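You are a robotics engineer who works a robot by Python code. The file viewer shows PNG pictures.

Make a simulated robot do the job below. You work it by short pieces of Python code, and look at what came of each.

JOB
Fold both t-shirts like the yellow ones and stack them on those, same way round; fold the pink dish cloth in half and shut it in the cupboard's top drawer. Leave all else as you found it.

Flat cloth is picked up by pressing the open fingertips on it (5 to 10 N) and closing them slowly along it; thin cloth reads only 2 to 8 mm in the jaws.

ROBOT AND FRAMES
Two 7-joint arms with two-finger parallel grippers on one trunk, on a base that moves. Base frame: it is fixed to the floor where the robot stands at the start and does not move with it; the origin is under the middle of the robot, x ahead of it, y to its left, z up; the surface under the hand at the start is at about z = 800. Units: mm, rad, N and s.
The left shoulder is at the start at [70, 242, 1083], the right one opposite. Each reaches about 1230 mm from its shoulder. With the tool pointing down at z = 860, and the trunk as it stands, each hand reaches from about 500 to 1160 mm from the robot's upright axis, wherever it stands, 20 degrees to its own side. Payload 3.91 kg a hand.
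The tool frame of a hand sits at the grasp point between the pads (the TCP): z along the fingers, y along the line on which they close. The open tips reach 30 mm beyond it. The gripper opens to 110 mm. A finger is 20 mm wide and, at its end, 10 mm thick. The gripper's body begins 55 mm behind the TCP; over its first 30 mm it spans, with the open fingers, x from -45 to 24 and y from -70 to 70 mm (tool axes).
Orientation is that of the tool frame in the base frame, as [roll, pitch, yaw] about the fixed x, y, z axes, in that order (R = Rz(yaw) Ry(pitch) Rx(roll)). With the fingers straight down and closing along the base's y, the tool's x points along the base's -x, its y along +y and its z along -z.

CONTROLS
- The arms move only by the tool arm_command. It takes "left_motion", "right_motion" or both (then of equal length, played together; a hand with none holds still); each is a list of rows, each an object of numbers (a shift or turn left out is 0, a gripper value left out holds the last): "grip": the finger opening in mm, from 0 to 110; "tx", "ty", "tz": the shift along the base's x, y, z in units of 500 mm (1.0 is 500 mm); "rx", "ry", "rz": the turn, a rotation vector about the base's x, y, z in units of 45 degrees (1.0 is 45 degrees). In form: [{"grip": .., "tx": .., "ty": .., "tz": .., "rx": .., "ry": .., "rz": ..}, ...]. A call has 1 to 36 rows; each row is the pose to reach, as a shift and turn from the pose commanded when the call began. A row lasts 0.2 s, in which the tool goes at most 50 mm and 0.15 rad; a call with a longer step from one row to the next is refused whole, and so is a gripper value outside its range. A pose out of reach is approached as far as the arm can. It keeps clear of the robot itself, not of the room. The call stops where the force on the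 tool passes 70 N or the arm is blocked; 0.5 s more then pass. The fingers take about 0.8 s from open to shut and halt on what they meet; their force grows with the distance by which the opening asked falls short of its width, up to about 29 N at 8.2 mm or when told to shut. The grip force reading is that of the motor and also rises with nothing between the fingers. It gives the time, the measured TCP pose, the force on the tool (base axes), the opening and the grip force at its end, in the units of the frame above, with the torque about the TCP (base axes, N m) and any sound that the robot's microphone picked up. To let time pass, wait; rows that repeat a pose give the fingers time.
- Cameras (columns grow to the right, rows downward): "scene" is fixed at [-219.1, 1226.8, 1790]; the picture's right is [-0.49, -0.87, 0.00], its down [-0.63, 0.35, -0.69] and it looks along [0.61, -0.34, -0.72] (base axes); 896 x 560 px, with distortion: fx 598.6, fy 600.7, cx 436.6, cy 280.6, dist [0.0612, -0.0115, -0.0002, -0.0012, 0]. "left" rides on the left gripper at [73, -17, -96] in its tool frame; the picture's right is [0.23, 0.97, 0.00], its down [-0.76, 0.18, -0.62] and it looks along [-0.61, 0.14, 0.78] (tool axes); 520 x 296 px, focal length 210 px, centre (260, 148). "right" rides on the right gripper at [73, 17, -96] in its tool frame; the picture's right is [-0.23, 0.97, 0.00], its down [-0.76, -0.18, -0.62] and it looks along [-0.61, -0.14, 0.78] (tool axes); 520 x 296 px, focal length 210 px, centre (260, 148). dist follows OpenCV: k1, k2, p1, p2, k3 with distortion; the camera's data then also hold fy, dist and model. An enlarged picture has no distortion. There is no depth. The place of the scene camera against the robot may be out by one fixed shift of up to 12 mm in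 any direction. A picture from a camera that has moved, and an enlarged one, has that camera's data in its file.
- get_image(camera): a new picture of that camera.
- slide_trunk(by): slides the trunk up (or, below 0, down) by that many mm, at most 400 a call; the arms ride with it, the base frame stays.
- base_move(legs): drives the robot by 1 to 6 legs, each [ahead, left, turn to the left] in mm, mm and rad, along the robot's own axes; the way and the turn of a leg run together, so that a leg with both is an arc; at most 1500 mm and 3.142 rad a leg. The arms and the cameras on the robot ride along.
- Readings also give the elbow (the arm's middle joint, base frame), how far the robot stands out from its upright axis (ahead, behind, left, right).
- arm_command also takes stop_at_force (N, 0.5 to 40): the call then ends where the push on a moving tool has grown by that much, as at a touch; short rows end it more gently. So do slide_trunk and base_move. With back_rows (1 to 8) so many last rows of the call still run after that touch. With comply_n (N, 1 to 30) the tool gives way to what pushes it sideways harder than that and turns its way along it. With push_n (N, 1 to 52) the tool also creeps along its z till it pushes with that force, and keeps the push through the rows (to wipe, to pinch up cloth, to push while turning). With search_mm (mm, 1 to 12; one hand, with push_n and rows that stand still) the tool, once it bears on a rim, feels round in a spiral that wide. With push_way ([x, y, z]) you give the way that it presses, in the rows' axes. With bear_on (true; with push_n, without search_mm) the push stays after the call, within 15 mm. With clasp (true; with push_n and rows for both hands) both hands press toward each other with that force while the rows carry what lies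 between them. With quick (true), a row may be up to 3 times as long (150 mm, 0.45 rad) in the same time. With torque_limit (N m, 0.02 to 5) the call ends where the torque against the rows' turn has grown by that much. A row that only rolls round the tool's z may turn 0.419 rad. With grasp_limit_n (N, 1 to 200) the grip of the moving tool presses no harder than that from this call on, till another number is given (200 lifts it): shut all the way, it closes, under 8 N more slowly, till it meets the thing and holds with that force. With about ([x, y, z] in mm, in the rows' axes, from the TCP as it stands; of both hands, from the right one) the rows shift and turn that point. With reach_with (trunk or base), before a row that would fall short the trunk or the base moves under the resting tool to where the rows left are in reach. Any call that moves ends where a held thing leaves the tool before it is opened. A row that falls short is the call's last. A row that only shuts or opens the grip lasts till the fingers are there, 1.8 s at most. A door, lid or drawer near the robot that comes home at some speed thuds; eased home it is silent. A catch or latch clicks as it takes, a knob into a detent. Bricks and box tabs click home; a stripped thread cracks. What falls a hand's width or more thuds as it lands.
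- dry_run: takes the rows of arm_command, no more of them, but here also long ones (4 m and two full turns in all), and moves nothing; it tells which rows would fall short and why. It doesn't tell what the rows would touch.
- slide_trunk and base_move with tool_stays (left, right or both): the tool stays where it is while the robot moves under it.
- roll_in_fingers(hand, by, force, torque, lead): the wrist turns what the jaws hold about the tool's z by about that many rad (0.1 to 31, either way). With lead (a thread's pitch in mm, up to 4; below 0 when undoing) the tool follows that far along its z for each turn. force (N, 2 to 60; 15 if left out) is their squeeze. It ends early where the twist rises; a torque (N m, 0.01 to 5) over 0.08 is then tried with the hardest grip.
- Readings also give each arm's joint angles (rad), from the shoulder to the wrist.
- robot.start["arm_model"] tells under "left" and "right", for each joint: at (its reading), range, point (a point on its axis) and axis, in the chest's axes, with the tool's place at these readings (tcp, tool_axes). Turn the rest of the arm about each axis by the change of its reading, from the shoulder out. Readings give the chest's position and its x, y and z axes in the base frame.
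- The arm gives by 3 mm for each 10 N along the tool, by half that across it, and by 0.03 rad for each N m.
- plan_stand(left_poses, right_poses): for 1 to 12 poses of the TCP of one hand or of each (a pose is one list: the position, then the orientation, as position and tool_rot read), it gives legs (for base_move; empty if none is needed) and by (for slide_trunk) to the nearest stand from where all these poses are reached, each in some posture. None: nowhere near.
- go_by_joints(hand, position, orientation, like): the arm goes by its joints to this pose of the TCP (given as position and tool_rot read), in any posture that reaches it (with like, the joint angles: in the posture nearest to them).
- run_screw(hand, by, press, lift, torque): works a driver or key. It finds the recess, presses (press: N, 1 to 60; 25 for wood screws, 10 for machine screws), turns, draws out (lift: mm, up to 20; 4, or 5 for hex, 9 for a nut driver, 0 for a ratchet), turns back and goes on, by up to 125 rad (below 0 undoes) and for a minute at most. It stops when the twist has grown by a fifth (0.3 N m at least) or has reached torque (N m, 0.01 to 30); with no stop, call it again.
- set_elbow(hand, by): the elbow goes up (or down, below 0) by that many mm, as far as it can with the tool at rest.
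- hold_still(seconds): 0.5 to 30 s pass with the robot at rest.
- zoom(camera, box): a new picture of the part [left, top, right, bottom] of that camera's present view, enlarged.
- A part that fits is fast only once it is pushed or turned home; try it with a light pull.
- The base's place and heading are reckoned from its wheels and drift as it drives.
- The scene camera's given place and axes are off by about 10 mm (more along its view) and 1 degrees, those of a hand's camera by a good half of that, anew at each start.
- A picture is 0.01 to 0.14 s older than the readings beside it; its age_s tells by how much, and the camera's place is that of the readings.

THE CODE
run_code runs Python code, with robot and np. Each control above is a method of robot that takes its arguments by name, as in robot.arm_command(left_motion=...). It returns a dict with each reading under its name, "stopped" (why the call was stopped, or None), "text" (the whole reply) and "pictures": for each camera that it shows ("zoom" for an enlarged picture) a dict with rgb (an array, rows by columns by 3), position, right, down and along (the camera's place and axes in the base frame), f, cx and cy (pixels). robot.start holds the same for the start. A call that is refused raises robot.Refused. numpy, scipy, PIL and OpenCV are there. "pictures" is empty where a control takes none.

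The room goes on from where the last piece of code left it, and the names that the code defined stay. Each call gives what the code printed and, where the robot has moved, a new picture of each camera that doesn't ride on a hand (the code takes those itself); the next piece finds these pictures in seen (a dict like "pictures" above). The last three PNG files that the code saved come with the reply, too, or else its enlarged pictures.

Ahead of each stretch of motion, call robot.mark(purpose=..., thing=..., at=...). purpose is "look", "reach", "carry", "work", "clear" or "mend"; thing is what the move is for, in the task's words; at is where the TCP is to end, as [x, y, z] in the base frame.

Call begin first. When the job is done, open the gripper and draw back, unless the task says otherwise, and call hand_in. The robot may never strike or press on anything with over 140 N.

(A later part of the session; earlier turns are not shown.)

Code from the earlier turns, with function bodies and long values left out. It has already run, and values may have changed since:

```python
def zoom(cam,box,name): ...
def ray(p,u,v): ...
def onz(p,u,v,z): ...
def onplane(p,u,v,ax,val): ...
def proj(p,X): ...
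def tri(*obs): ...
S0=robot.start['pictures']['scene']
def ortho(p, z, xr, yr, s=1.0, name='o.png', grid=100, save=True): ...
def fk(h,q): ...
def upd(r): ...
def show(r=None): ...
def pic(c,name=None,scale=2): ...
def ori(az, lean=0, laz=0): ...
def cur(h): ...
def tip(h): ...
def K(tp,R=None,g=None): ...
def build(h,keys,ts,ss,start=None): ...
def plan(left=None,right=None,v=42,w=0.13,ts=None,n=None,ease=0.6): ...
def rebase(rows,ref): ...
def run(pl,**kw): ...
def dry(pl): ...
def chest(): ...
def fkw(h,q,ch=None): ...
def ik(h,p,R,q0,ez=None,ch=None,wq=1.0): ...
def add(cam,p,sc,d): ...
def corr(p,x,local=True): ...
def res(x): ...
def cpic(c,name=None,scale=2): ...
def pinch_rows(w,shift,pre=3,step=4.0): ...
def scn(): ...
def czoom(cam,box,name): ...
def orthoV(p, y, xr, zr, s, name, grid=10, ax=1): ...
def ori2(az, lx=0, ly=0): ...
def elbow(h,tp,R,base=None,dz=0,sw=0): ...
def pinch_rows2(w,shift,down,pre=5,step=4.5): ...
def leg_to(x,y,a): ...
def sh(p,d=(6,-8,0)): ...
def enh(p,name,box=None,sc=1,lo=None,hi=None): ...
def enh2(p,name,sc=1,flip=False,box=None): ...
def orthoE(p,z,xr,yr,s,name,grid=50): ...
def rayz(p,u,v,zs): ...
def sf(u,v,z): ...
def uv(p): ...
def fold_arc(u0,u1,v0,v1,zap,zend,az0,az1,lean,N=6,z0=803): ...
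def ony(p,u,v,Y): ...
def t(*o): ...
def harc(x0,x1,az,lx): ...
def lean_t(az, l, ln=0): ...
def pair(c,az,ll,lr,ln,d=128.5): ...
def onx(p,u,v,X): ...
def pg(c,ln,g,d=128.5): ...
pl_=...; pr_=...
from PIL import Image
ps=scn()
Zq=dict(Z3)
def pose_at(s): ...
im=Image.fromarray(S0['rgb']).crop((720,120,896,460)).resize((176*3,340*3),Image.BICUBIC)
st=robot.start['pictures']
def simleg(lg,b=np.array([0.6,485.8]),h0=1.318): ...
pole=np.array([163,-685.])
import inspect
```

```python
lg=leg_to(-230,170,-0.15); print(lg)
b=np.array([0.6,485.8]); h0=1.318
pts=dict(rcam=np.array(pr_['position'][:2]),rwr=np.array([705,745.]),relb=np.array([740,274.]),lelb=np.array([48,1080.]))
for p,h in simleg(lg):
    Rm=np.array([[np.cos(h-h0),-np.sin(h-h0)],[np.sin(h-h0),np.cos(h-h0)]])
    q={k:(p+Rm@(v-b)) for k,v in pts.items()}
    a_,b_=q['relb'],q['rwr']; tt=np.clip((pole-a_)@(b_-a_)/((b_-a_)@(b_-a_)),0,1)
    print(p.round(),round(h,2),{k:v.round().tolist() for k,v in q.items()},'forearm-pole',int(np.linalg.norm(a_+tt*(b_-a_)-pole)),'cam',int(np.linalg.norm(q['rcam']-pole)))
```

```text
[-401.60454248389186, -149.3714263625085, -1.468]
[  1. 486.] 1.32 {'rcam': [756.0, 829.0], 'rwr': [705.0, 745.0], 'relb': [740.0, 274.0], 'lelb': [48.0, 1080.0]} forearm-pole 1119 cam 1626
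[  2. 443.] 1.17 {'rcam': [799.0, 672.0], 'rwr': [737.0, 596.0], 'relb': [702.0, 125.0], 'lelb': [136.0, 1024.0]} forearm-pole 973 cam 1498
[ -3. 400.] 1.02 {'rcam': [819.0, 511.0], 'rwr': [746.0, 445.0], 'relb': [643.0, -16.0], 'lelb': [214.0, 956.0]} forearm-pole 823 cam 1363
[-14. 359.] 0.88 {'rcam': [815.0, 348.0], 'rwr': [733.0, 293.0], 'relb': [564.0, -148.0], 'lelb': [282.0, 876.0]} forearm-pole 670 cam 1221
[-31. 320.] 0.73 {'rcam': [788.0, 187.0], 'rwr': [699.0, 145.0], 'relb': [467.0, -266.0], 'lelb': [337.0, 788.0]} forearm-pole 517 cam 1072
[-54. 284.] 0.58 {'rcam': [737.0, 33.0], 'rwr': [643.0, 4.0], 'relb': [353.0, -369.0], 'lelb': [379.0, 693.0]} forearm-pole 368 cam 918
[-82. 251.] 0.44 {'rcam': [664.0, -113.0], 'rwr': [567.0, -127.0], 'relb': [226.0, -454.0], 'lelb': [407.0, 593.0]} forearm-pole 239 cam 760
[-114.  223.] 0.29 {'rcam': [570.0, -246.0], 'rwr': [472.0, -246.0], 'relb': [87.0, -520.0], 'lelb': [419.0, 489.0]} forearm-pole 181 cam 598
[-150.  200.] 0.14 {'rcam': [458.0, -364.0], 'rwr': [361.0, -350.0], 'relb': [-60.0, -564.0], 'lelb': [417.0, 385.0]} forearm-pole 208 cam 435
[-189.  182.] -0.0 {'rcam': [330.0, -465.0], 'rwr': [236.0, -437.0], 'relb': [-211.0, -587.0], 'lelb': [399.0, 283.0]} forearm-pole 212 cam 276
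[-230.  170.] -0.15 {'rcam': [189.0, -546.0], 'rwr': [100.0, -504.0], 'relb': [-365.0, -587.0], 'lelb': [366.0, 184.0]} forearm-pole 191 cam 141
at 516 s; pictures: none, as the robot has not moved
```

```python
lg=leg_to(-45,335,0.60); print(lg)
for p,h in simleg(lg)[::2]:
    Rm=np.array([[np.cos(h-h0),-np.sin(h-h0)],[np.sin(h-h0),np.cos(h-h0)]])
    q={k:(p+Rm@(v-b)).round().tolist() for k,v in pts.items()}
    print(p.round(),round(h,2),q)
robot.mark(purpose="reach",thing="cupboard's top drawer",at=[570,270,1028])
r=robot.base_move(legs=[[float(x) for x in lg]]); upd(r); show()
pl_=cpic('left','L'); pr_=cpic('right','R')
```

```text
[-152.9006246892574, -50.35604779698479, -0.7180000000000001]
[  1. 486.] 1.32 {'rcam': [756.0, 829.0], 'rwr': [705.0, 745.0], 'relb': [740.0, 274.0], 'lelb': [48.0, 1080.0]}
[  0. 454.] 1.17 {'rcam': [797.0, 685.0], 'rwr': [735.0, 609.0], 'relb': [702.0, 138.0], 'lelb': [132.0, 1035.0]}
[ -4. 422.] 1.03 {'rcam': [817.0, 537.0], 'rwr': [745.0, 471.0], 'relb': [645.0, 9.0], 'lelb': [209.0, 978.0]}
[-14. 391.] 0.89 {'rcam': [816.0, 388.0], 'rwr': [735.0, 332.0], 'relb': [570.0, -110.0], 'lelb': [277.0, 911.0]}
[-27. 362.] 0.74 {'rcam': [793.0, 240.0], 'rwr': [705.0, 197.0], 'relb': [478.0, -218.0], 'lelb': [335.0, 835.0]}
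[-45. 335.] 0.6 {'rcam': [750.0, 97.0], 'rwr': [656.0, 67.0], 'relb': [373.0, -311.0], 'lelb': [382.0, 751.0]}
left [ 593.6  289.  1027.2] [2.51, 0.26, 2.22] F [ 0.8  0.5 -0.6] g 33.6 0.1 elb [387.0, 741.0, 1258.0] q [1.72, -0.21, -1.67, 1.87, 1.01, -1.58, 0.69]
right [ 714.6  178.6 1028.9] [-2.53, 0.14, -0.63] F [0.6 0.6 0.2] g 32.3 0.1 elb [357.0, -322.0, 1170.0] q [1.69, 1.81, -1.66, 2.23, 1.65, -0.98, -1.48]
t 518.0 stopped None base [-50.2, 337.7, 0.58] chest [-40.4, 337.2, 1183.5]
at 518 s; pictures: scene, L.png, R.png
```

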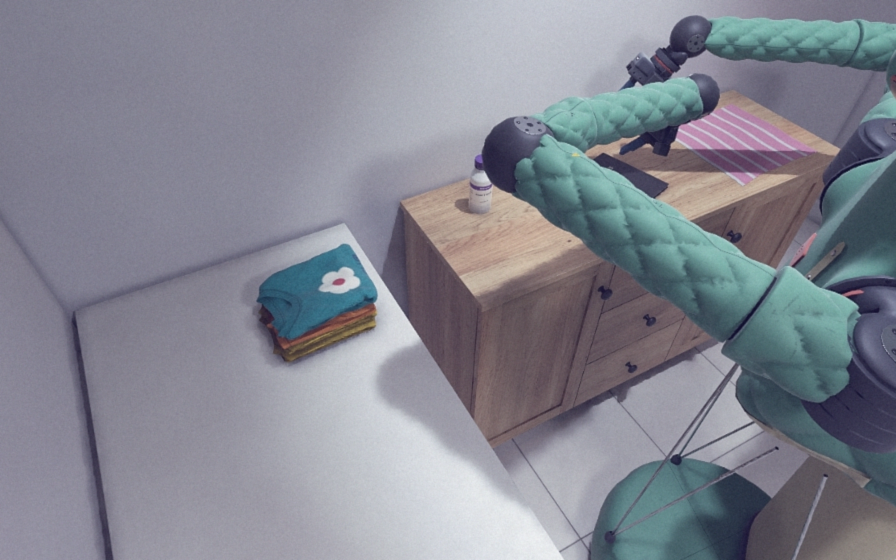

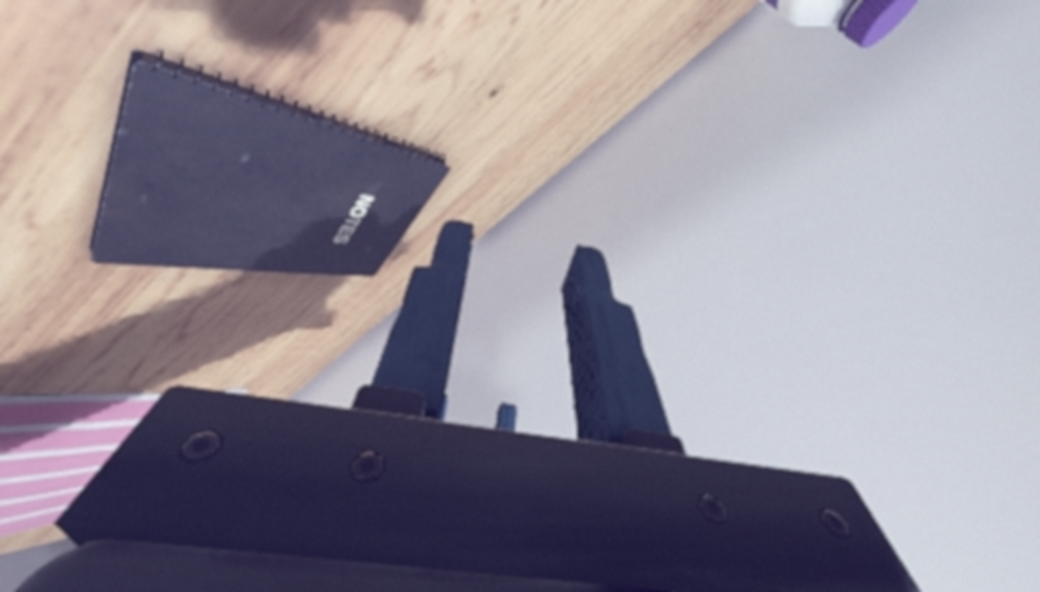

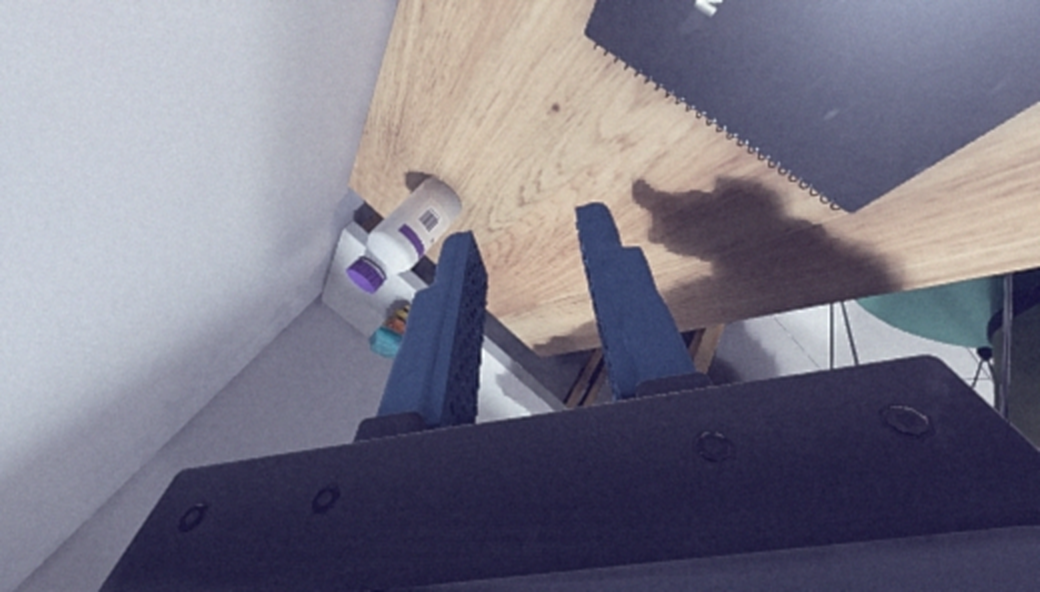

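```python
lg=leg_to(-200,260,-0.3); print(lg)
r=robot.base_move(legs=[[float(x) for x in lg]],tool_stays="both"); upd(r); show(); print(r['text'][-420:])
pl_=cpic('left','L'); pr_=cpic('right','R')
```

```text
[-164.43138635902662, -57.886016038138806, -0.8799999999999999]
left [ 596.2  287.  1028.1] [2.51, 0.26, 2.22] F [ 0.6  0.  -1. ] g 33.6 0.1 elb [406.0, 743.0, 1250.0] q [1.76, 0.89, -1.81, 2.12, 0.97, -1.63, 0.71]
right [ 717.2  176.1 1029.9] [-2.53, 0.15, -0.64] F [ 0.8 -0.3  0.3] g 32.3 0.1 elb [275.0, -248.0, 1194.0] q [1.58, 0.26, -1.58, 1.34, 1.83, -0.98, -1.76]
t 525.8 stopped None base [-193.3, 257.7, -0.298] chest [-184.3, 259.9, 1186.7]

right_grip_width: 32.3
right_finger_force: 0.1
right_joint angles: [1.583, 0.26, -1.58, 1.339, 1.827, -0.977, -1.756]
right_elbow: [275.0, -248.0, 1194.0]
trunk travel left (down, up): [-633.0, 307.0]
robot x, y, heading: [-193.3, 257.7, -0.298]
stands out: [980.0, 270.0, 730.0, 420.0]
chest position: [-184.3, 259.9, 1186.7]
chest axes: [[0.955, -0.2965, -0.0108], [0.2965, 0.955, -0.0025], [0.0111, -0.0008, 0.9999]]
at 526 s; pictures: scene, L.png, R.png
```

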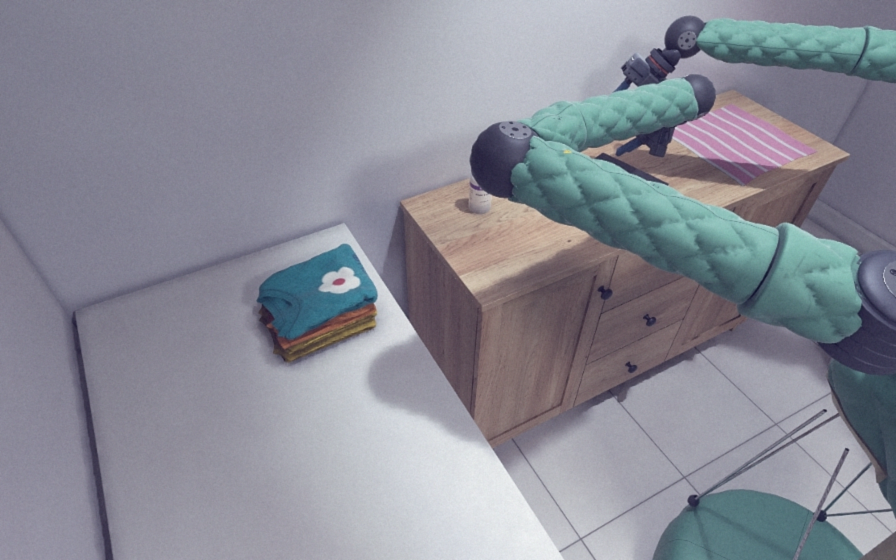

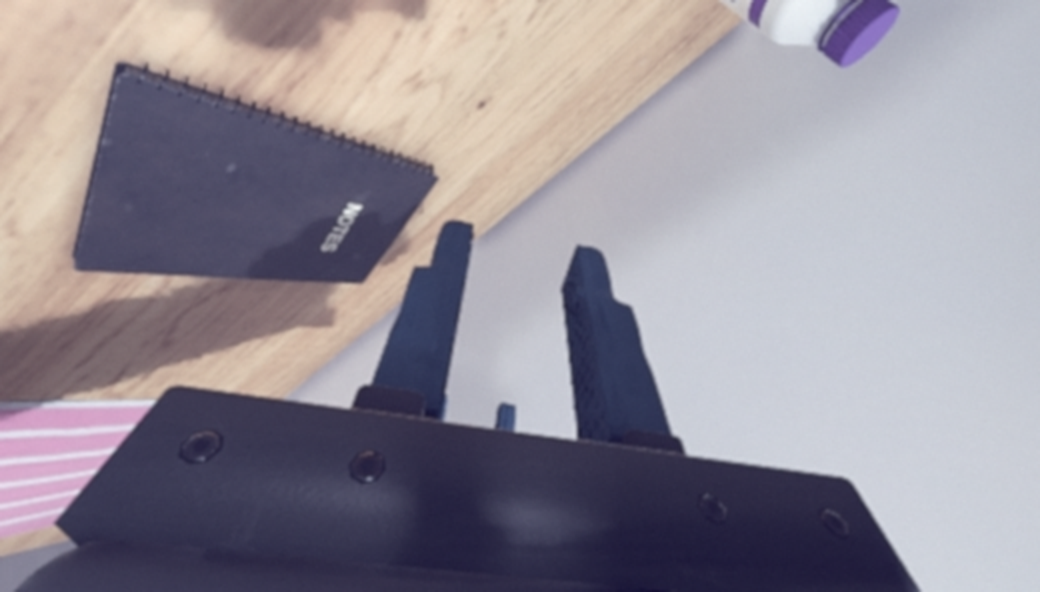

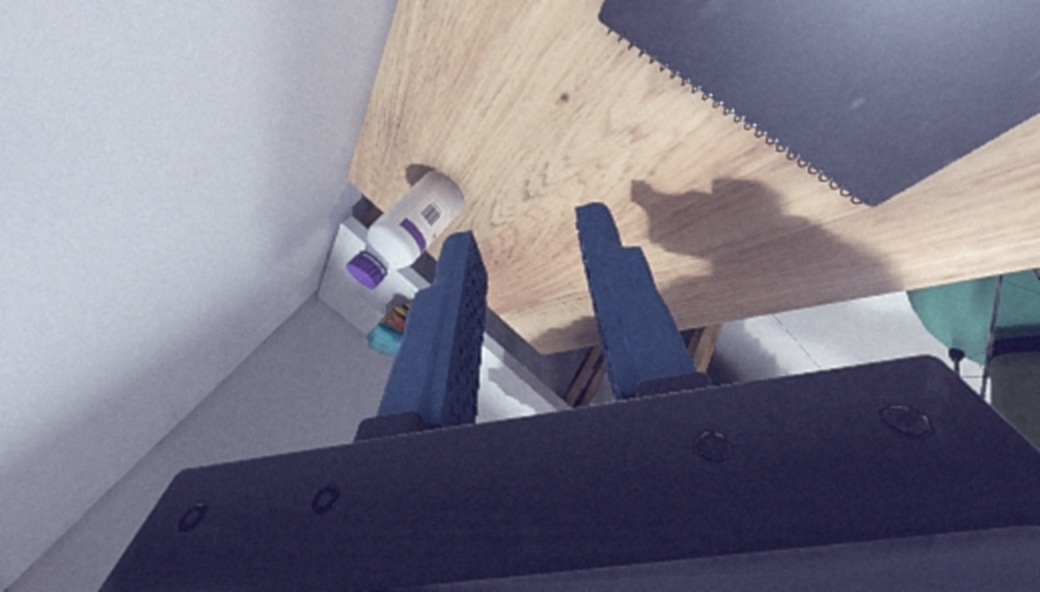

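```python
print('nb near-left',t((pl_,120/2,64/2),(pr_,876/2,206/2)))
print('nb far-left',t((pl_,436/2,178/2),(pr_,598/2,17/2)))
print('knot',t((pl_,482/2,104/2),(pr_,564/2,97/2)))
print('nb L',[onz(pl_,u/2,v/2,810).round() for u,v in [(120,64),(75,267),(363,281),(436,178)]])
print('nb S',[onz(Zq,u,v,810).round() for u,v in [(440,254),(494,207),(376,149),(318,190)]])
print('front edge R',[onz(pr_,u/2,v/2,804).round() for u,v in [(541,353),(780,312),(1035,269)]])
print('back edge',[onz(pl_,u/2,v/2,804).round() for u,v in [(735,28),(290,397)]],[onz(pr_,u/2,v/2,804).round() for u,v in [(348,180),(398,0)]])
ps=scn()
print('knot S',onz(ps,569,241,804).round(), 'knot2 R',onz(pr_,564/2,97/2,804).round())
zc=czoom('scene',[560,220,740,400],'Zc')
```

```text
nb near-left (array([566., 187., 811.]), [0.2, 0.2])
nb far-left (array([767., 236., 816.]), [2.5, 2.5])
knot (array([752., 306., 804.]), [1.2, 1.2])
nb L [array([567., 187., 810.]), array([605.,  42., 810.]), array([807.,  95., 810.]), array([770., 233., 810.])]
nb S [array([574., 206., 810.]), array([621.,  61., 810.]), array([823., 117., 810.]), array([778., 264., 810.])]
front edge R [array([506., 700., 804.]), array([489., 296., 804.]), array([483., 148., 804.])]
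back edge [array([913., 548., 804.]), array([ 890., -143.,  804.])] [array([914., 690., 804.]), array([905., 362., 804.])]
knot S [567. 429. 804.] knot2 R [753. 308. 804.]
at 526 s; pictures: Zc.png
```

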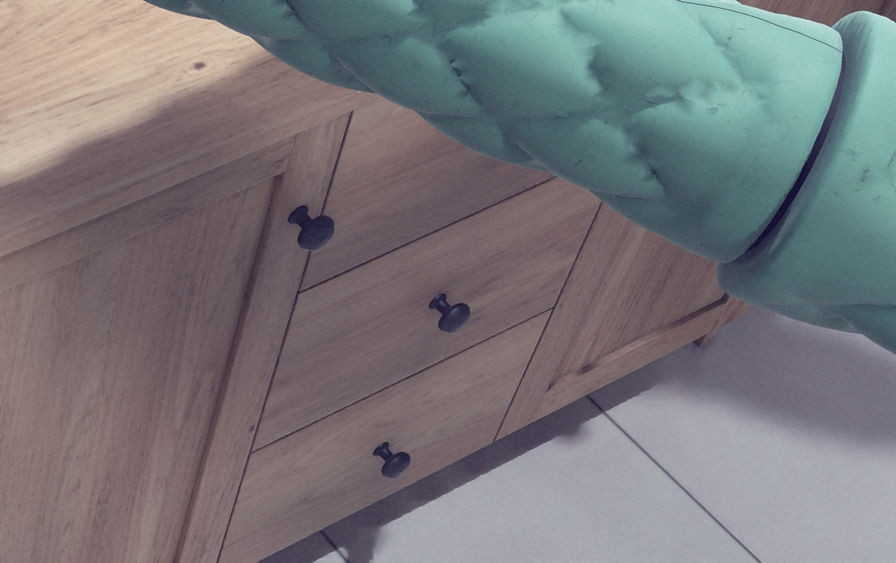

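```python
CA=np.radians(-2.1); cx_=np.array([np.cos(CA),np.sin(CA),0]); cy_=np.array([-np.sin(CA),np.cos(CA),0])
robot.mark(purpose="reach",thing="knob of the cupboard's top drawer",at=[392,108,735])
RK=ori2(-2.1,38,-1.4)
pl=plan(left=[K([480,225,960],ori2(-28,36,12),44),K([405,135,830],ori2(-10,38,2),56),K([410,107,712],RK,60)],v=42)
r=dry(pl)
if 'every row' in r['text']:
    r=run(pl); show()
    pl_=cpic('left','L'); zc=czoom('scene',[560,170,740,350],'Zc')
```

```text
dry 16 rows: every row is in reach
>> ["left joints allow a turn about the tool's z of: [5.585, -2.443]"]
left [389.5 104.6 735.9] [-3.14, 0.66, 3.11] F [ 0.8 -0.1 -0.2] g 58.6 0.1 elb [444.0, 563.0, 1008.0] q [1.21, 0.52, -1.85, 2.14, 0.44, -1.66, 2.02]
right [ 717.5  175.8 1029.7] [-2.53, 0.15, -0.64] F [ 0.8 -0.3  0.3] g 32.3 0.1 elb [276.0, -247.0, 1194.0] q [1.58, 0.26, -1.58, 1.34, 1.83, -0.98, -1.76]
t 530.1 stopped None base [-193.3, 257.7, -0.298] chest [-184.7, 258.1, 1187.2]
at 530 s; pictures: scene, L.png, Zc.png
```

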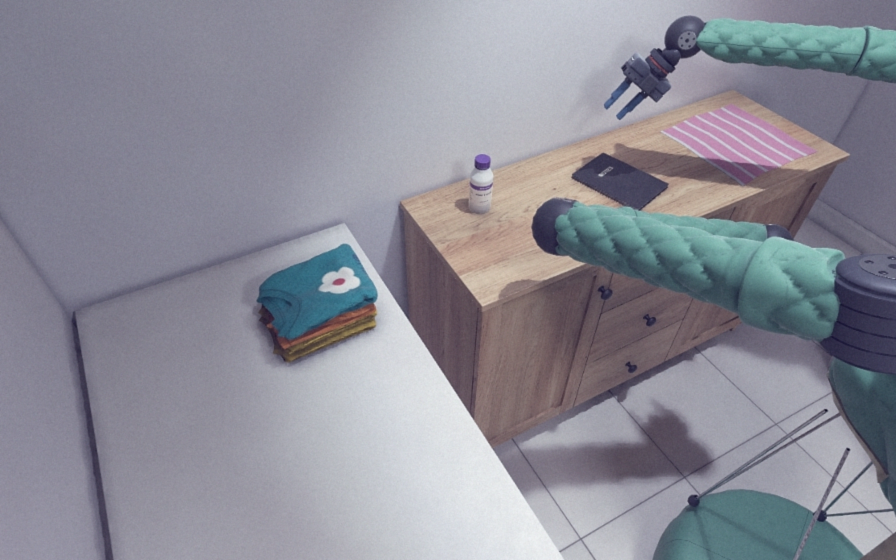

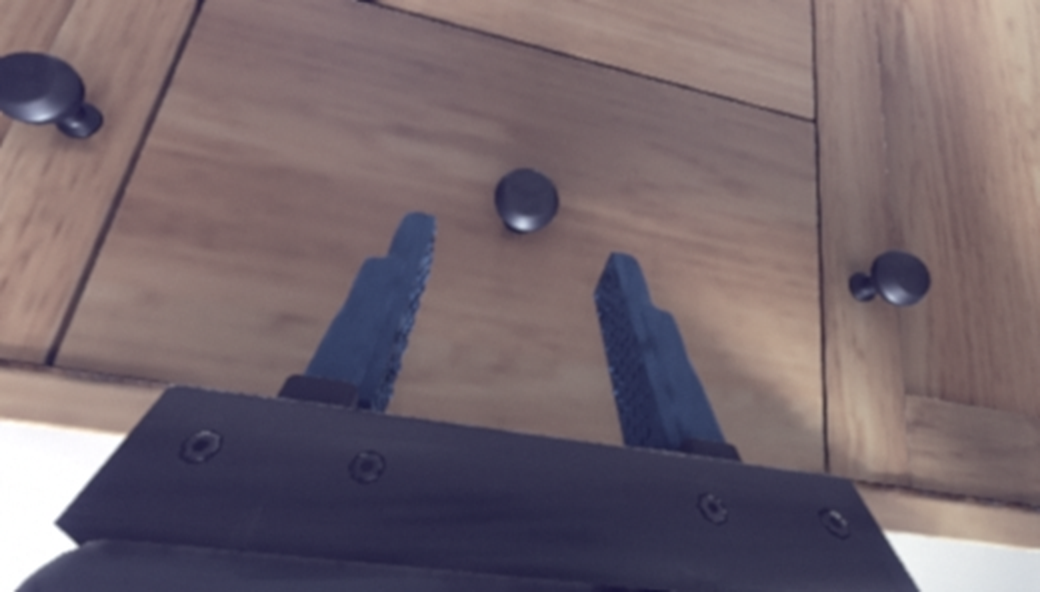

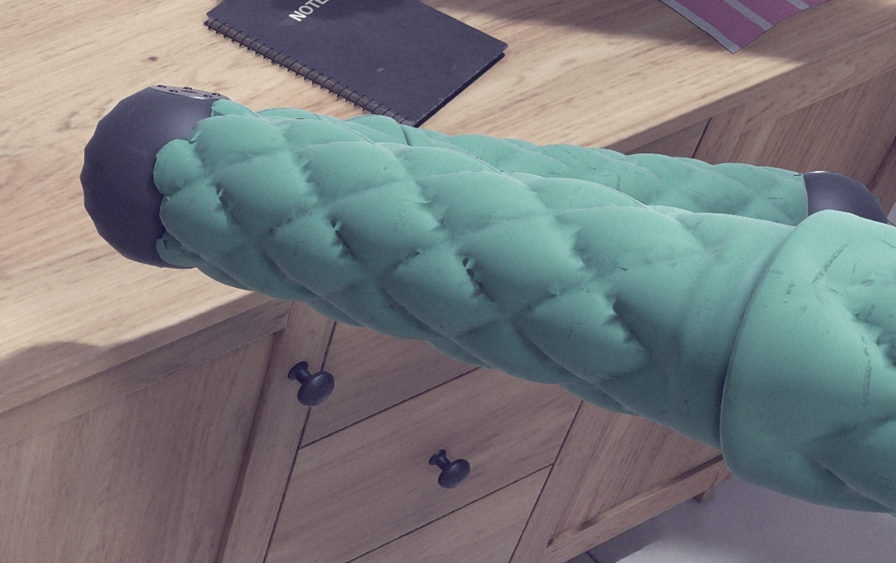

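```python
def onfront(p,u,v,X0):
    d=ray(p,u,v); d=np.array(d[1] if isinstance(d,tuple) else d); o=np.array(p['position'])
    P0=np.array([X0,105,0.]); return (o+d*((P0-o)@cx_)/(d@cx_))
for X0 in (485,490,495,500):
    P={nm:onfront(pl_,u/2,v/2,X0) for nm,(u,v) in dict(TR=(50,364),BL=(816,121),Bmid=(375,3),R2=(203,0),L2=(828,468),kb=(522,215),kR=(79,121),kL=(861,287),topedge=(500,481)).items()}
    print(X0,{k:v.round().tolist() for k,v in P.items()},'w',round((P['BL']-P['TR'])@cy_),'knobs',round(np.linalg.norm(P['kL']-P['kR'])))
for X in (495,500,505):
    a_,b_=onx(Zq,604,296,X),onx(zc,299,371,X)
    print(X,a_,b_,round(np.linalg.norm(a_-b_)))
print('head',[onfront(pl_,526/2,199/2,X).round() for X in (460,465,470)], 'dia',np.linalg.norm(onfront(pl_,494/2,200/2,467)-onfront(pl_,558/2,204/2,467)))
print('heads',[ (X,onfront(pl_,900/2,277/2,X).round(),onfront(pl_,36/2,88/2,X).round()) for X in (460,465,470)])
```

```text
485 {'TR': [478.0, -85.0, 778.0], 'BL': [492.0, 296.0, 551.0], 'Bmid': [481.0, 1.0, 551.0], 'R2': [478.0, -85.0, 579.0], 'L2': [492.0, 296.0, 775.0], 'kb': [485.0, 106.0, 665.0], 'kR': [477.0, -115.0, 665.0], 'kL': [493.0, 324.0, 665.0], 'topedge': [485.0, 116.0, 802.0]} w 381 knobs 439
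490 {'TR': [483.0, -89.0, 778.0], 'BL': [497.0, 301.0, 546.0], 'Bmid': [486.0, -1.0, 546.0], 'R2': [483.0, -89.0, 575.0], 'L2': [497.0, 301.0, 775.0], 'kb': [490.0, 107.0, 662.0], 'kR': [482.0, -119.0, 662.0], 'kL': [498.0, 329.0, 663.0], 'topedge': [490.0, 116.0, 803.0]} w 390 knobs 449
495 {'TR': [488.0, -93.0, 779.0], 'BL': [502.0, 305.0, 541.0], 'Bmid': [491.0, -3.0, 541.0], 'R2': [488.0, -93.0, 570.0], 'L2': [502.0, 305.0, 776.0], 'kb': [495.0, 107.0, 660.0], 'kR': [487.0, -124.0, 660.0], 'kL': [503.0, 335.0, 660.0], 'topedge': [495.0, 117.0, 804.0]} w 399 knobs 459
500 {'TR': [493.0, -97.0, 779.0], 'BL': [508.0, 310.0, 536.0], 'Bmid': [496.0, -5.0, 536.0], 'R2': [493.0, -97.0, 566.0], 'L2': [508.0, 310.0, 776.0], 'kb': [500.0, 108.0, 658.0], 'kR': [491.0, -129.0, 657.0], 'kL': [509.0, 340.0, 658.0], 'topedge': [500.0, 117.0, 805.0]} w 408 knobs 470
495 [495. -98. 668.] [495. 354. 665.] 452
500 [ 500. -107.  661.] [500. 348. 657.] 455
505 [ 505. -116.  653.] [505. 342. 650.] 458
head [array([460., 105., 668.]), array([465., 106., 665.]), array([470., 106., 662.])] dia 33.50769006680994
heads [(460, array([468., 323., 666.]), array([ 452., -111.,  665.])), (465, array([473., 329., 663.]), array([ 457., -117.,  663.])), (470, array([478., 335., 660.]), array([ 462., -122.,  660.]))]
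at 530 s; pictures: none, as the robot has not moved
```

```python
robot.mark(purpose="reach",thing="knob of the cupboard's top drawer",at=[458,106,675])
pl=plan(left=[K([452,106.5,680],RK,56),K([476,105.5,651.5],RK,52)],v=22)
r=run(pl); show()
pl_=cpic('left','L')
d=robot.dry_run(left_motion=[dict(tx=-k*cx_[0]/500,ty=-k*cx_[1]/500) for k in range(40,361,40)]); print(d['text'][:600])
```

```text
>> ["left joints allow a turn about the tool's z of: [5.585, -2.443]"]
left [457.4 106.1 674.9] [3.14, 0.66, 3.12] F [ 0.7 -0.3 -0.2] g 51.6 0.1 elb [438.0, 571.0, 995.0] q [1.18, 0.53, -1.87, 1.96, 0.41, -1.5, 1.96]
right [ 717.4  176.  1029.8] [-2.53, 0.15, -0.64] F [ 0.7 -0.3  0.3] g 32.3 0.0 elb [276.0, -247.0, 1194.0] q [1.58, 0.26, -1.58, 1.34, 1.83, -0.98, -1.75]
t 531.9 stopped None base [-193.3, 257.7, -0.298] chest [-184.6, 258.3, 1186.5]
every row is in reach
at 532 s; pictures: scene, L.png
```

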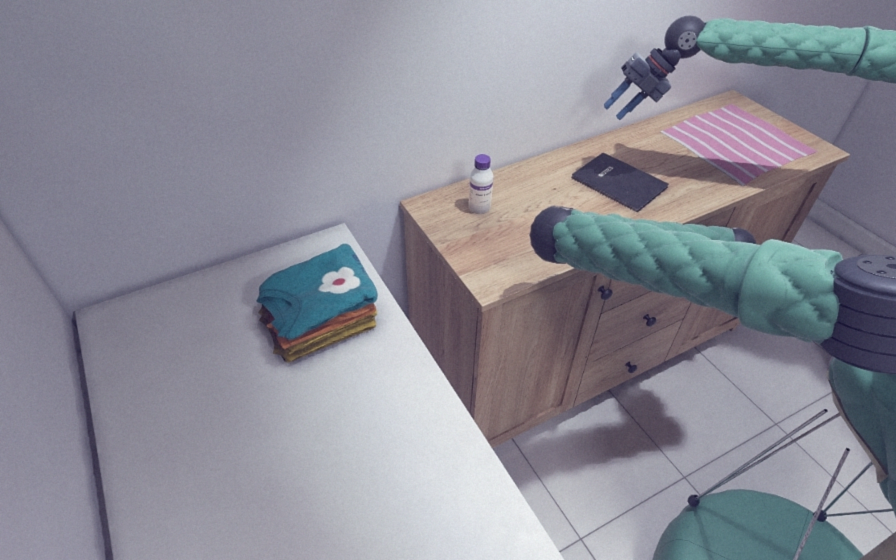

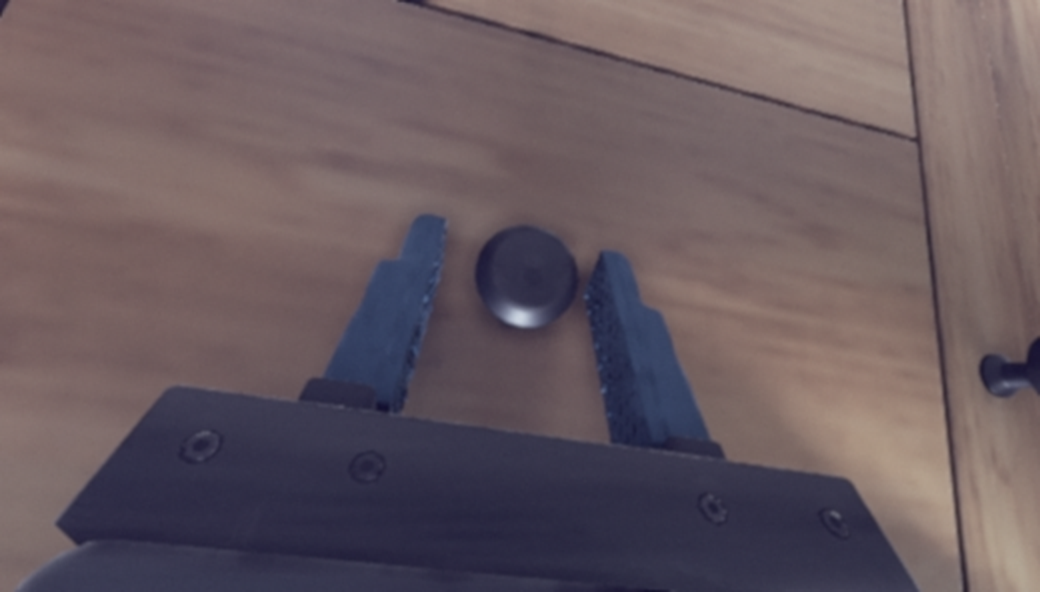

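```python
print([onfront(pl_,526/2,276/2,X).round() for X in (462,467,472)], np.linalg.norm(onfront(pl_,475/2,272/2,467)-onfront(pl_,578/2,281/2,467)))
robot.mark(purpose="work",thing="cupboard's top drawer, open",at=[240,114,675])
r=robot.arm_command(left_motion=[dict(grip=0)]); upd(r); show()
g=r['left_grip_width'] if 'left_grip_width' in r else None
print(g)
if g and g>22:
    ks=[4,11,21,34,50,68,87,106,125,144,163,182,199,212,220]
    rows=[dict(tx=-k*cx_[0]/500,ty=-k*cx_[1]/500) for k in ks]
    r=robot.arm_command(left_motion=rows,comply_n=6); upd(r); show(); print(r['text'][:330]); print([l for l in r['text'].split('\n') if 'sound' in l.lower()])
    pl_=cpic('left','L'); zc=czoom('scene',[580,160,860,400],'Zc')
```

```text
[array([462., 105., 666.]), array([467., 106., 665.]), array([472., 107., 663.])] 33.908834135136075
left [457.9 108.3 675.3] [3.14, 0.66, 3.11] F [1.2 6.9 2. ] g 34.3 28.9 elb [438.0, 573.0, 995.0] q [1.18, 0.53, -1.87, 1.97, 0.4, -1.5, 1.96]
right [ 717.5  176.1 1029.7] [-2.53, 0.15, -0.64] F [ 0.8 -0.3  0.4] g 32.3 0.1 elb [276.0, -247.0, 1194.0] q [1.58, 0.26, -1.58, 1.34, 1.83, -0.98, -1.76]
t 532.9 stopped None base [-193.3, 257.8, -0.298] chest [-184.7, 258.9, 1186.6]
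34.3
left [239.2 116.8 675.1] [3.14, 0.66, 3.1] F [ 4.6 -4.7 -1.6] g 34.2 29.4 elb [391.0, 536.0, 892.0] q [0.97, 0.43, -1.89, 2.22, 0.22, -1.87, 2.11]
right [ 716.9  175.5 1029.8] [-2.53, 0.15, -0.64] F [ 0.6 -0.3  0.2] g 32.3 0.1 elb [276.0, -247.0, 1194.0] q [1.58, 0.26, -1.58, 1.34, 1.83, -0.98, -1.75]
t 536.3 stopped None base [-193.3, 257.7, -0.298] chest [-185.0, 257.5, 1186.6]
time_s: 536.3
left_position: [239.2, 116.8, 675.1]
left_tool_rot: [3.142, 0.66, 3.105]
left_force: [4.6, -4.7, -1.6]
left_ft_torque: [-0.12, 0.01, 0.06]
left_grip_width: 34.2
left_finger_force: 29.4
left_joint angles: [0.97, 0.433, -1.89, 2.224, 0.225, -1.871, 2.112]
left_elbow: [391.0, 536.0, 892.0]
right_position: [716.9, 175.
[]
at 536 s; pictures: scene, L.png, Zc.png
```

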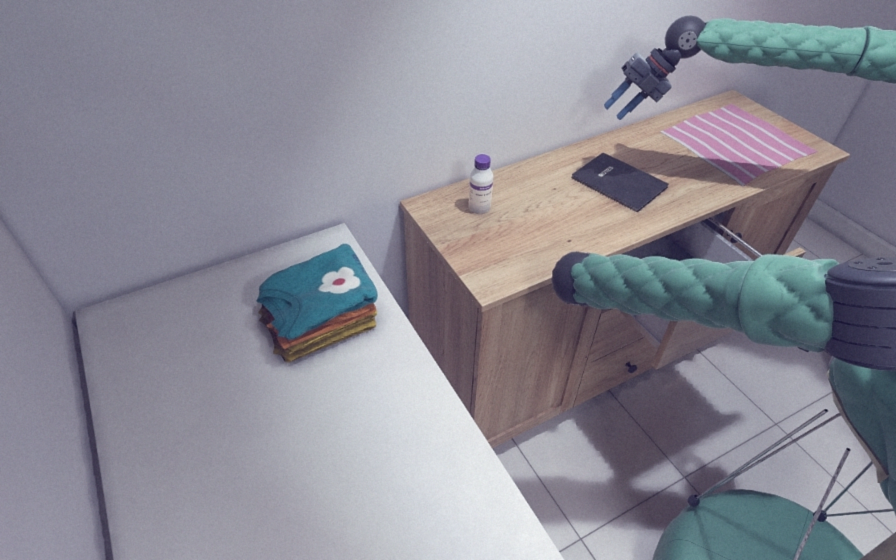

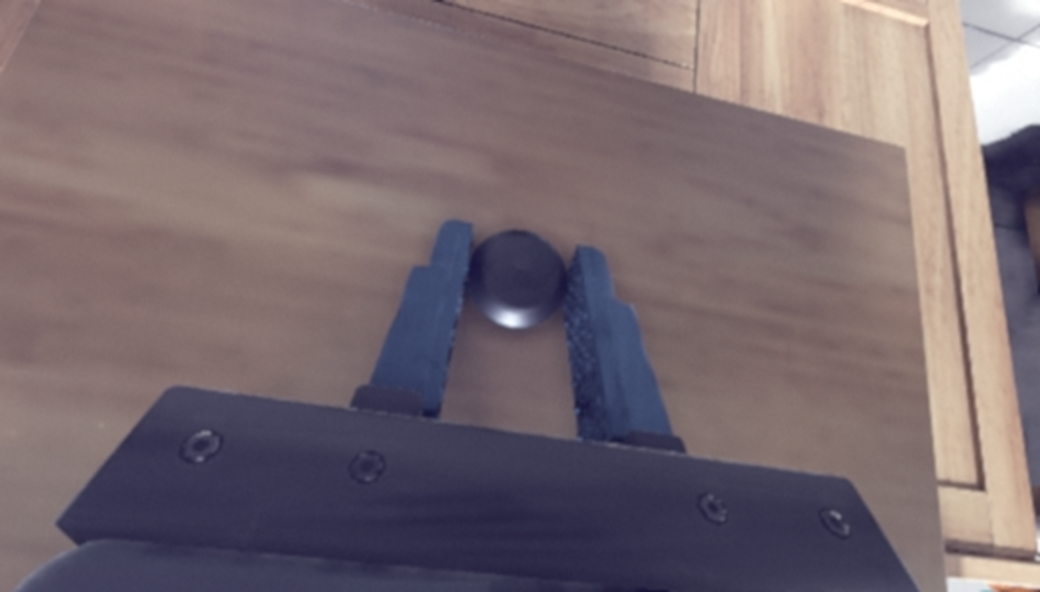

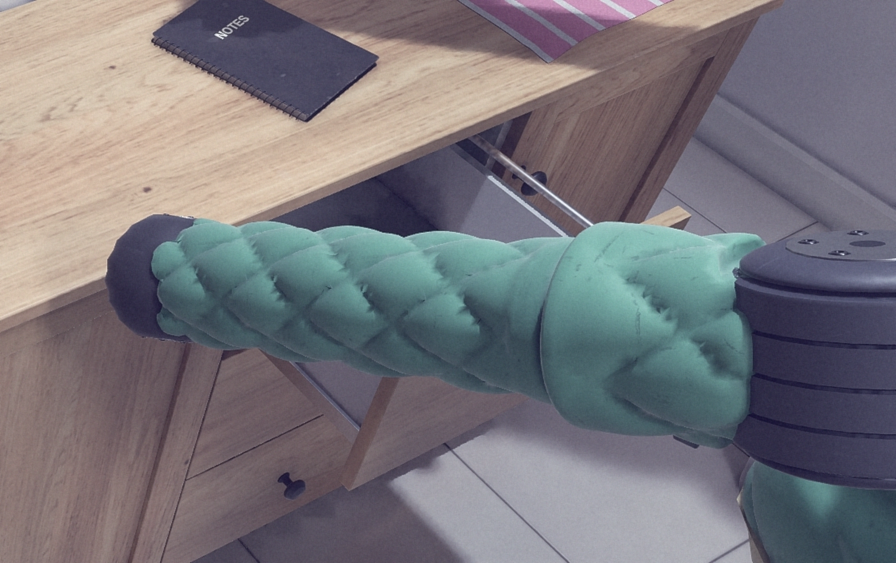

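```python
r=robot.set_elbow(hand='left',by=110); upd(r); show()
ks=[10,25,40,55,70,85,100]
rows=[dict(tx=-k*cx_[0]/500,ty=-k*cx_[1]/500) for k in ks]
d=robot.dry_run(left_motion=rows); print(d['text'][:300])
if 'every row' in d['text']:
    r=robot.arm_command(left_motion=rows,stop_at_force=10); upd(r); show(); print([l for l in r['text'].split('\n') if 'sound' in l.lower()])
    pl_=cpic('left','L'); zc=czoom('scene',[580,160,860,400],'Zc')
```

```text
left [238.4 116.8 675.2] [-3.14, 0.66, 3.11] F [ 3.7 -4.4 -0.4] g 34.2 29.3 elb [450.0, 454.0, 1000.0] q [1.24, 0.31, -2.16, 2.23, 0.43, -1.77, 2.42]
right [ 716.8  174.9 1029.3] [-2.53, 0.15, -0.64] F [ 0.8 -0.4  0.3] g 32.3 0.1 elb [276.0, -247.0, 1194.0] q [1.58, 0.26, -1.58, 1.34, 1.83, -0.98, -1.75]
t 537.7 stopped None base [-193.3, 257.7, -0.298] chest [-184.9, 256.7, 1186.5]
every row is in reach
left [143.5 120.4 675.2] [3.14, 0.66, 3.1] F [ 0.8 -2.5 -0.3] g 34.2 28.6 elb [419.0, 406.0, 940.0] q [1.13, 0.2, -2.17, 2.28, 0.4, -1.96, 2.51]
right [ 716.5  174.7 1030. ] [-2.53, 0.15, -0.64] F [ 0.7 -0.6  0.4] g 32.3 0.1 elb [276.0, -247.0, 1193.0] q [1.58, 0.26, -1.58, 1.34, 1.83, -0.98, -1.76]
t 542.5 stopped stopped in row 7 (left hand): the force on the tool changed by as much as was asked; the commanded pose now lies on the row's line, as far along as the tool got base [-193.4, 257.7, -0.3] chest [-186.0, 257.0, 1185.8]
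[]
at 542 s; pictures: scene, L.png, Zc.png
```

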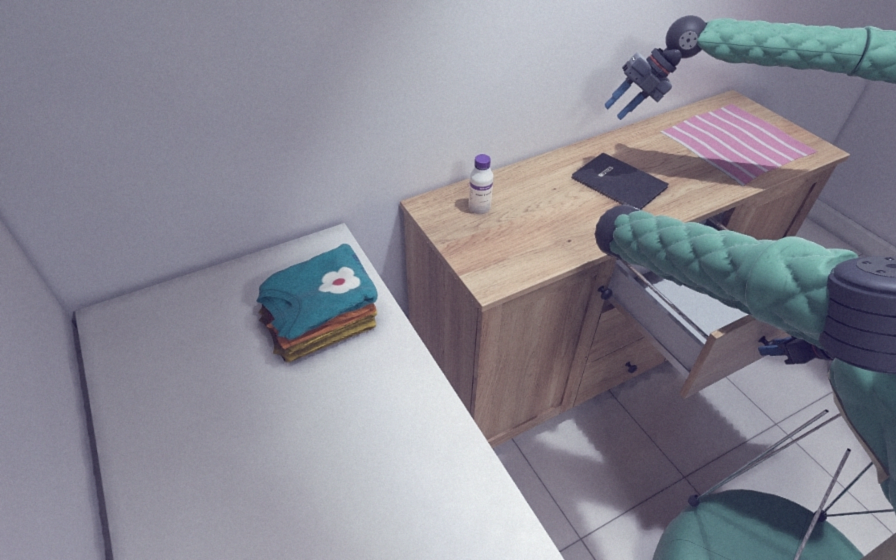

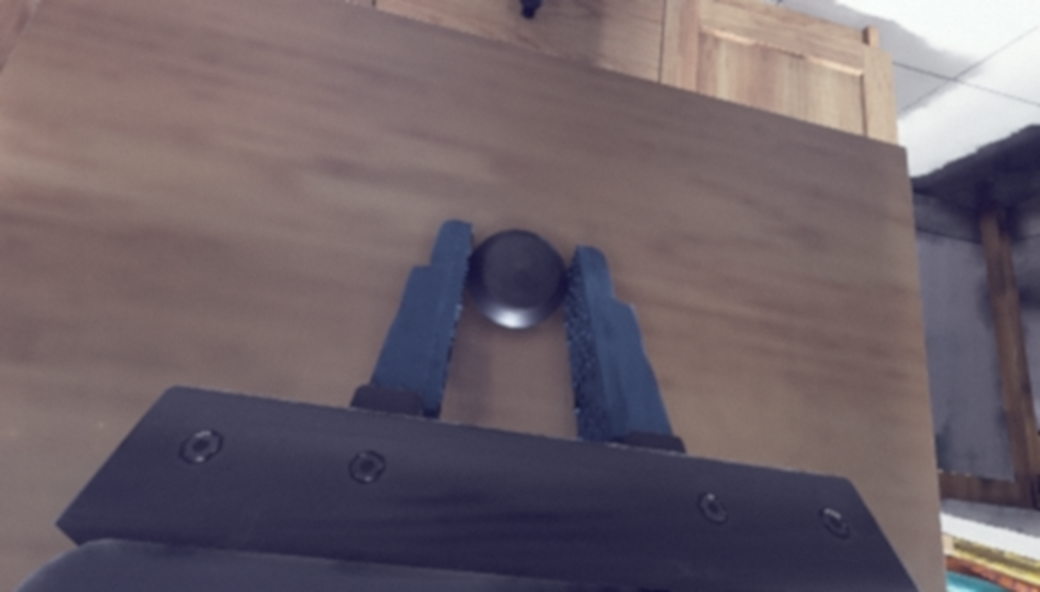

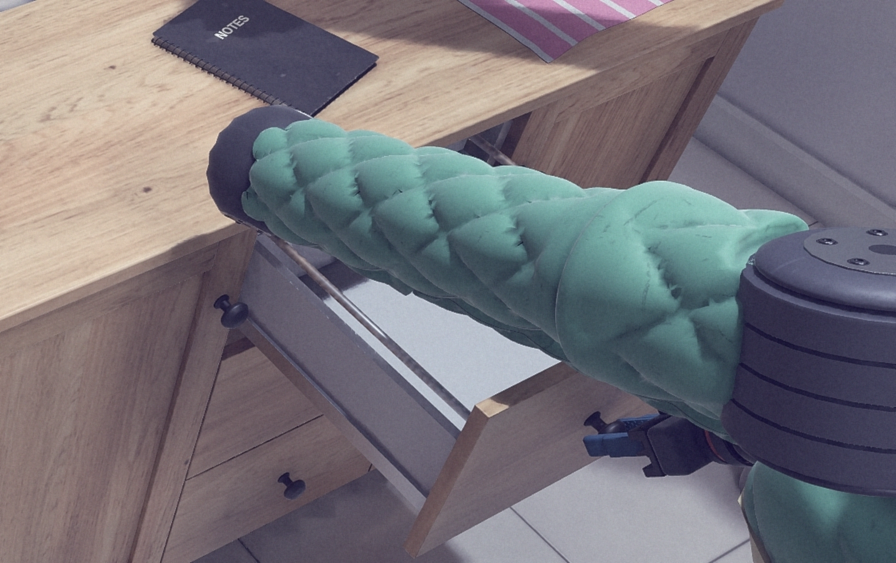

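```python
robot.mark(purpose="clear",thing="knob of the cupboard's top drawer",at=[300,105,945])
t0=tip('left'); print(t0)
pl=plan(left=[K(t0,RK,50),K(t0+[-16,0,26],ori2(-2,35,-1),50),K([140,100,760],ori2(-2,22,-6),46),K([170,80,845],ori2(-2,10,-4),42),K([300,105,915],ori2(-2,0,0),40)],ts=[0,0.5,1.1,2.0,2.9,4.0])
r=dry(pl)
if 'every row' in r['text']:
    r=run(pl); show()
    pl_=cpic('left','L'); zc=czoom('scene',[580,160,860,400],'Zc')
```

```text
[162.  119.7 651.6]
dry 14 rows: every row is in reach
>> ["left joints allow a turn about the tool's z of: [4.887, -1.047]"]
left [300.8 106.2 946.7] [-3.14, 0.0, 3.1] F [ 0.3 -0.4 -0.3] g 41.2 0.1 elb [464.0, 575.0, 1086.0] q [1.35, 0.56, -1.45, 2.28, 1.41, -1.69, 1.96]
right [ 716.9  175.8 1029.6] [-2.53, 0.15, -0.64] F [ 0.7 -0.4  0.4] g 32.3 0.2 elb [275.0, -247.0, 1194.0] q [1.58, 0.26, -1.58, 1.34, 1.83, -0.98, -1.75]
t 545.8 stopped None base [-193.3, 257.7, -0.298] chest [-184.6, 258.1, 1186.4]
at 546 s; pictures: scene, L.png, Zc.png
```

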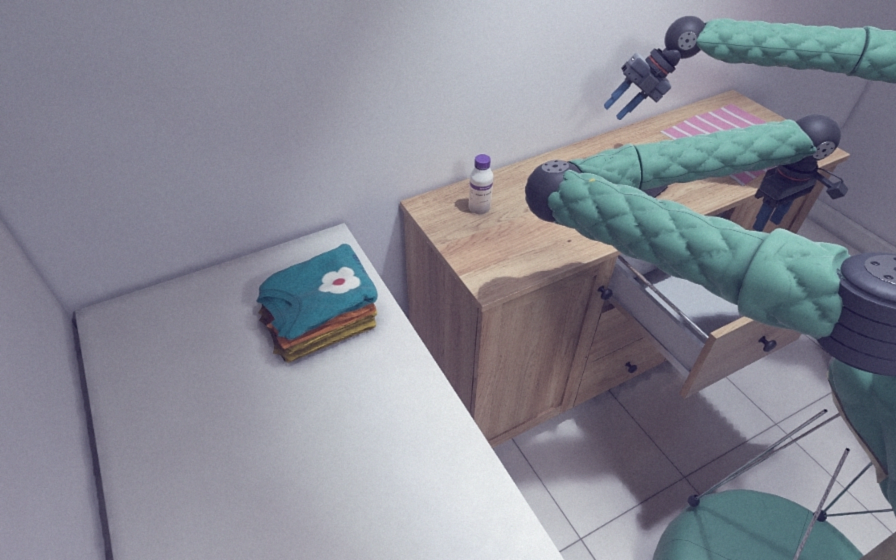

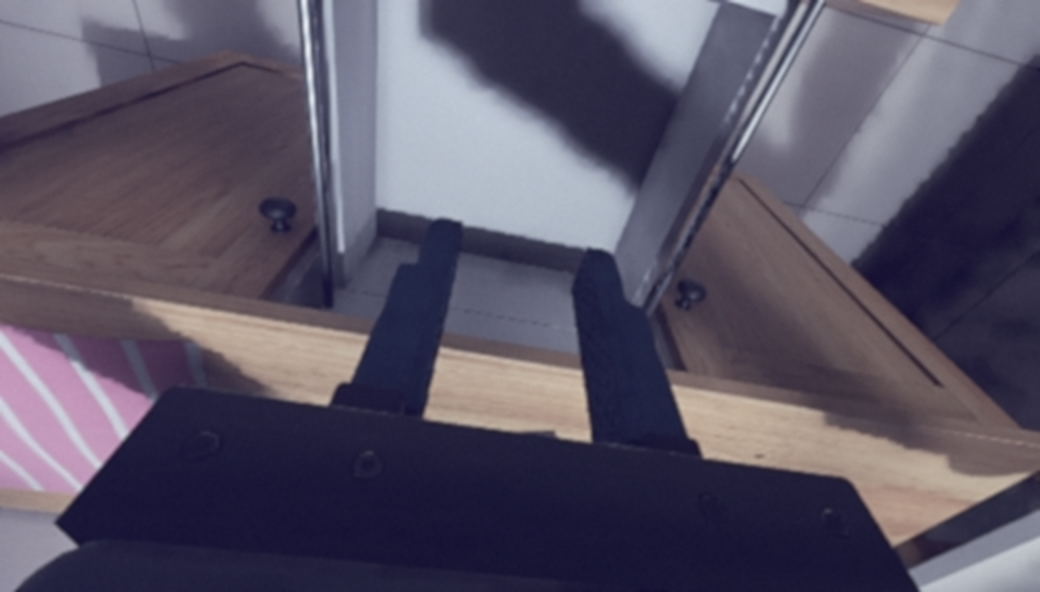

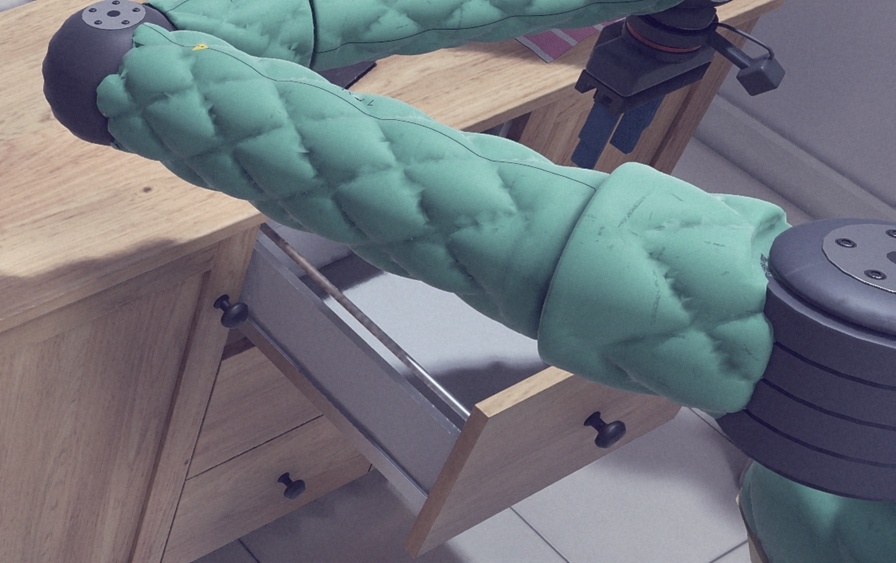

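```python
from scipy.optimize import least_squares
from scipy.spatial.transform import Rotation as Rot
def xf(p,q):
    Rz=Rot.from_euler('z',q[0]).as_matrix(); o=dict(p); c=np.array([600,150,0.])
    o['position']=Rz@(np.array(p['position'])-c)+c+np.array([q[1],q[2],q[3]])
    for k in ('right','down','along'): o[k]=Rz@np.array(p[k])
    return o
obs=[(Zq,(440,254),(567,187,810)),(Zq,(494,207),(605,42,810)),(Zq,(376,149),(807,95,810)),(Zq,(318,190),(769,234,810)),(Zq,(495,343),(492,107,661)),(Zq,(604,296),(484,-121,661)),(zc,(221,304),(500,331,661)),(Zq,(153,430),(505,700,804))]
def res(q):
    return np.concatenate([np.array(proj(xf(p,q),np.array(P,float))[:2])-np.array(uv_) for p,uv_,P in obs])
sol=least_squares(res,[0,0,0,0],x_scale=[0.01,10,10,10]); QS=sol.x; print(np.degrees(QS[0]),QS[1:],np.round(res(QS),1))
zq=xf(zc,QS); ZQ=xf(Zq,QS)
def line_fit(obs_):
    # line parallel to cx_: unknown lateral offset (cupboard y) and z
    def rr(q):
        out=[]
        for p,u,v in obs_:
            d=ray(p,u,v); d=np.array(d[1] if isinstance(d,tuple) else d); o=np.array(p['position'])
            n=np.cross(d,cx_); n/=np.linalg.norm(n); P=np.array([492,107,0])+q[0]*cy_+np.array([0,0,q[1]])
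            out.append((P-o)@n)
        return out
    s=least_squares(rr,[150,700]); return s.x.round(),np.round(s.fun,1)
print('left rail',line_fit([(zq,270,235),(zq,462,409),(pl_,810/2,0),(pl_,655/2,297/2)]))
print('left side top',line_fit([(zq,262,250),(zq,452,432),(pl_,775/2,15/2),(pl_,640/2,300/2)]))
def cup(P): 
    d=np.array(P)-np.array([492,107,0]); return np.array([d@cx_,d@cy_,d[2]]).round()
for zz in (560,570,580,590):
    print(zz,[cup(onz(pl_,u/2,v/2,zz)).tolist() for u,v in [(377,207),(377,0),(617,250),(720,2)]])
for zz in (690,700,710,740,750,760):
    print(zz,'R side top',[cup(onz(pl_,u/2,v/2,zz)).tolist() for u,v in [(332,0),(343,250)]],'R rail',[cup(onz(pl_,u/2,v/2,zz)).tolist() for u,v in [(308,0),(328,300)]],'L rail',[cup(onz(pl_,u/2,v/2,zz)).tolist() for u,v in [(810,0),(655,297)]])
print('front top',cup(onz(pl_,945/2,24/2,777)),cup(onz(zq,490,415,777)),cup(onz(zq,477,403,777)))
print('cloth',[onz(ZQ,u,v,804).round().tolist() for u,v in [(628,210),(757,152),(607,64),(481,112)]])
```

```text
Traceback (most recent call last):
  File "code174", line 11, in <module>
    sol=least_squares(res,[0,0,0,0],x_scale=[0.01,10,10,10]); QS=sol.x; print(np.degrees(QS[0]),QS[1:],np.round(res(QS),1))
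  File "code174", line 10, in res
    return np.concatenate([np.array(proj(xf(p,q),np.array(P,float))[:2])-np.array(uv_) for p,uv_,P in obs])
                           ~~~~~~~~~~~~~~~~~~~~~~~~~~~~~~~~~~~~~~~~~~~~~^~~~~~~~~~~~~~
ValueError: operands could not be broadcast together with shapes (1,3) (2,)
at 546 s; pictures: none, as the robot has not moved
```

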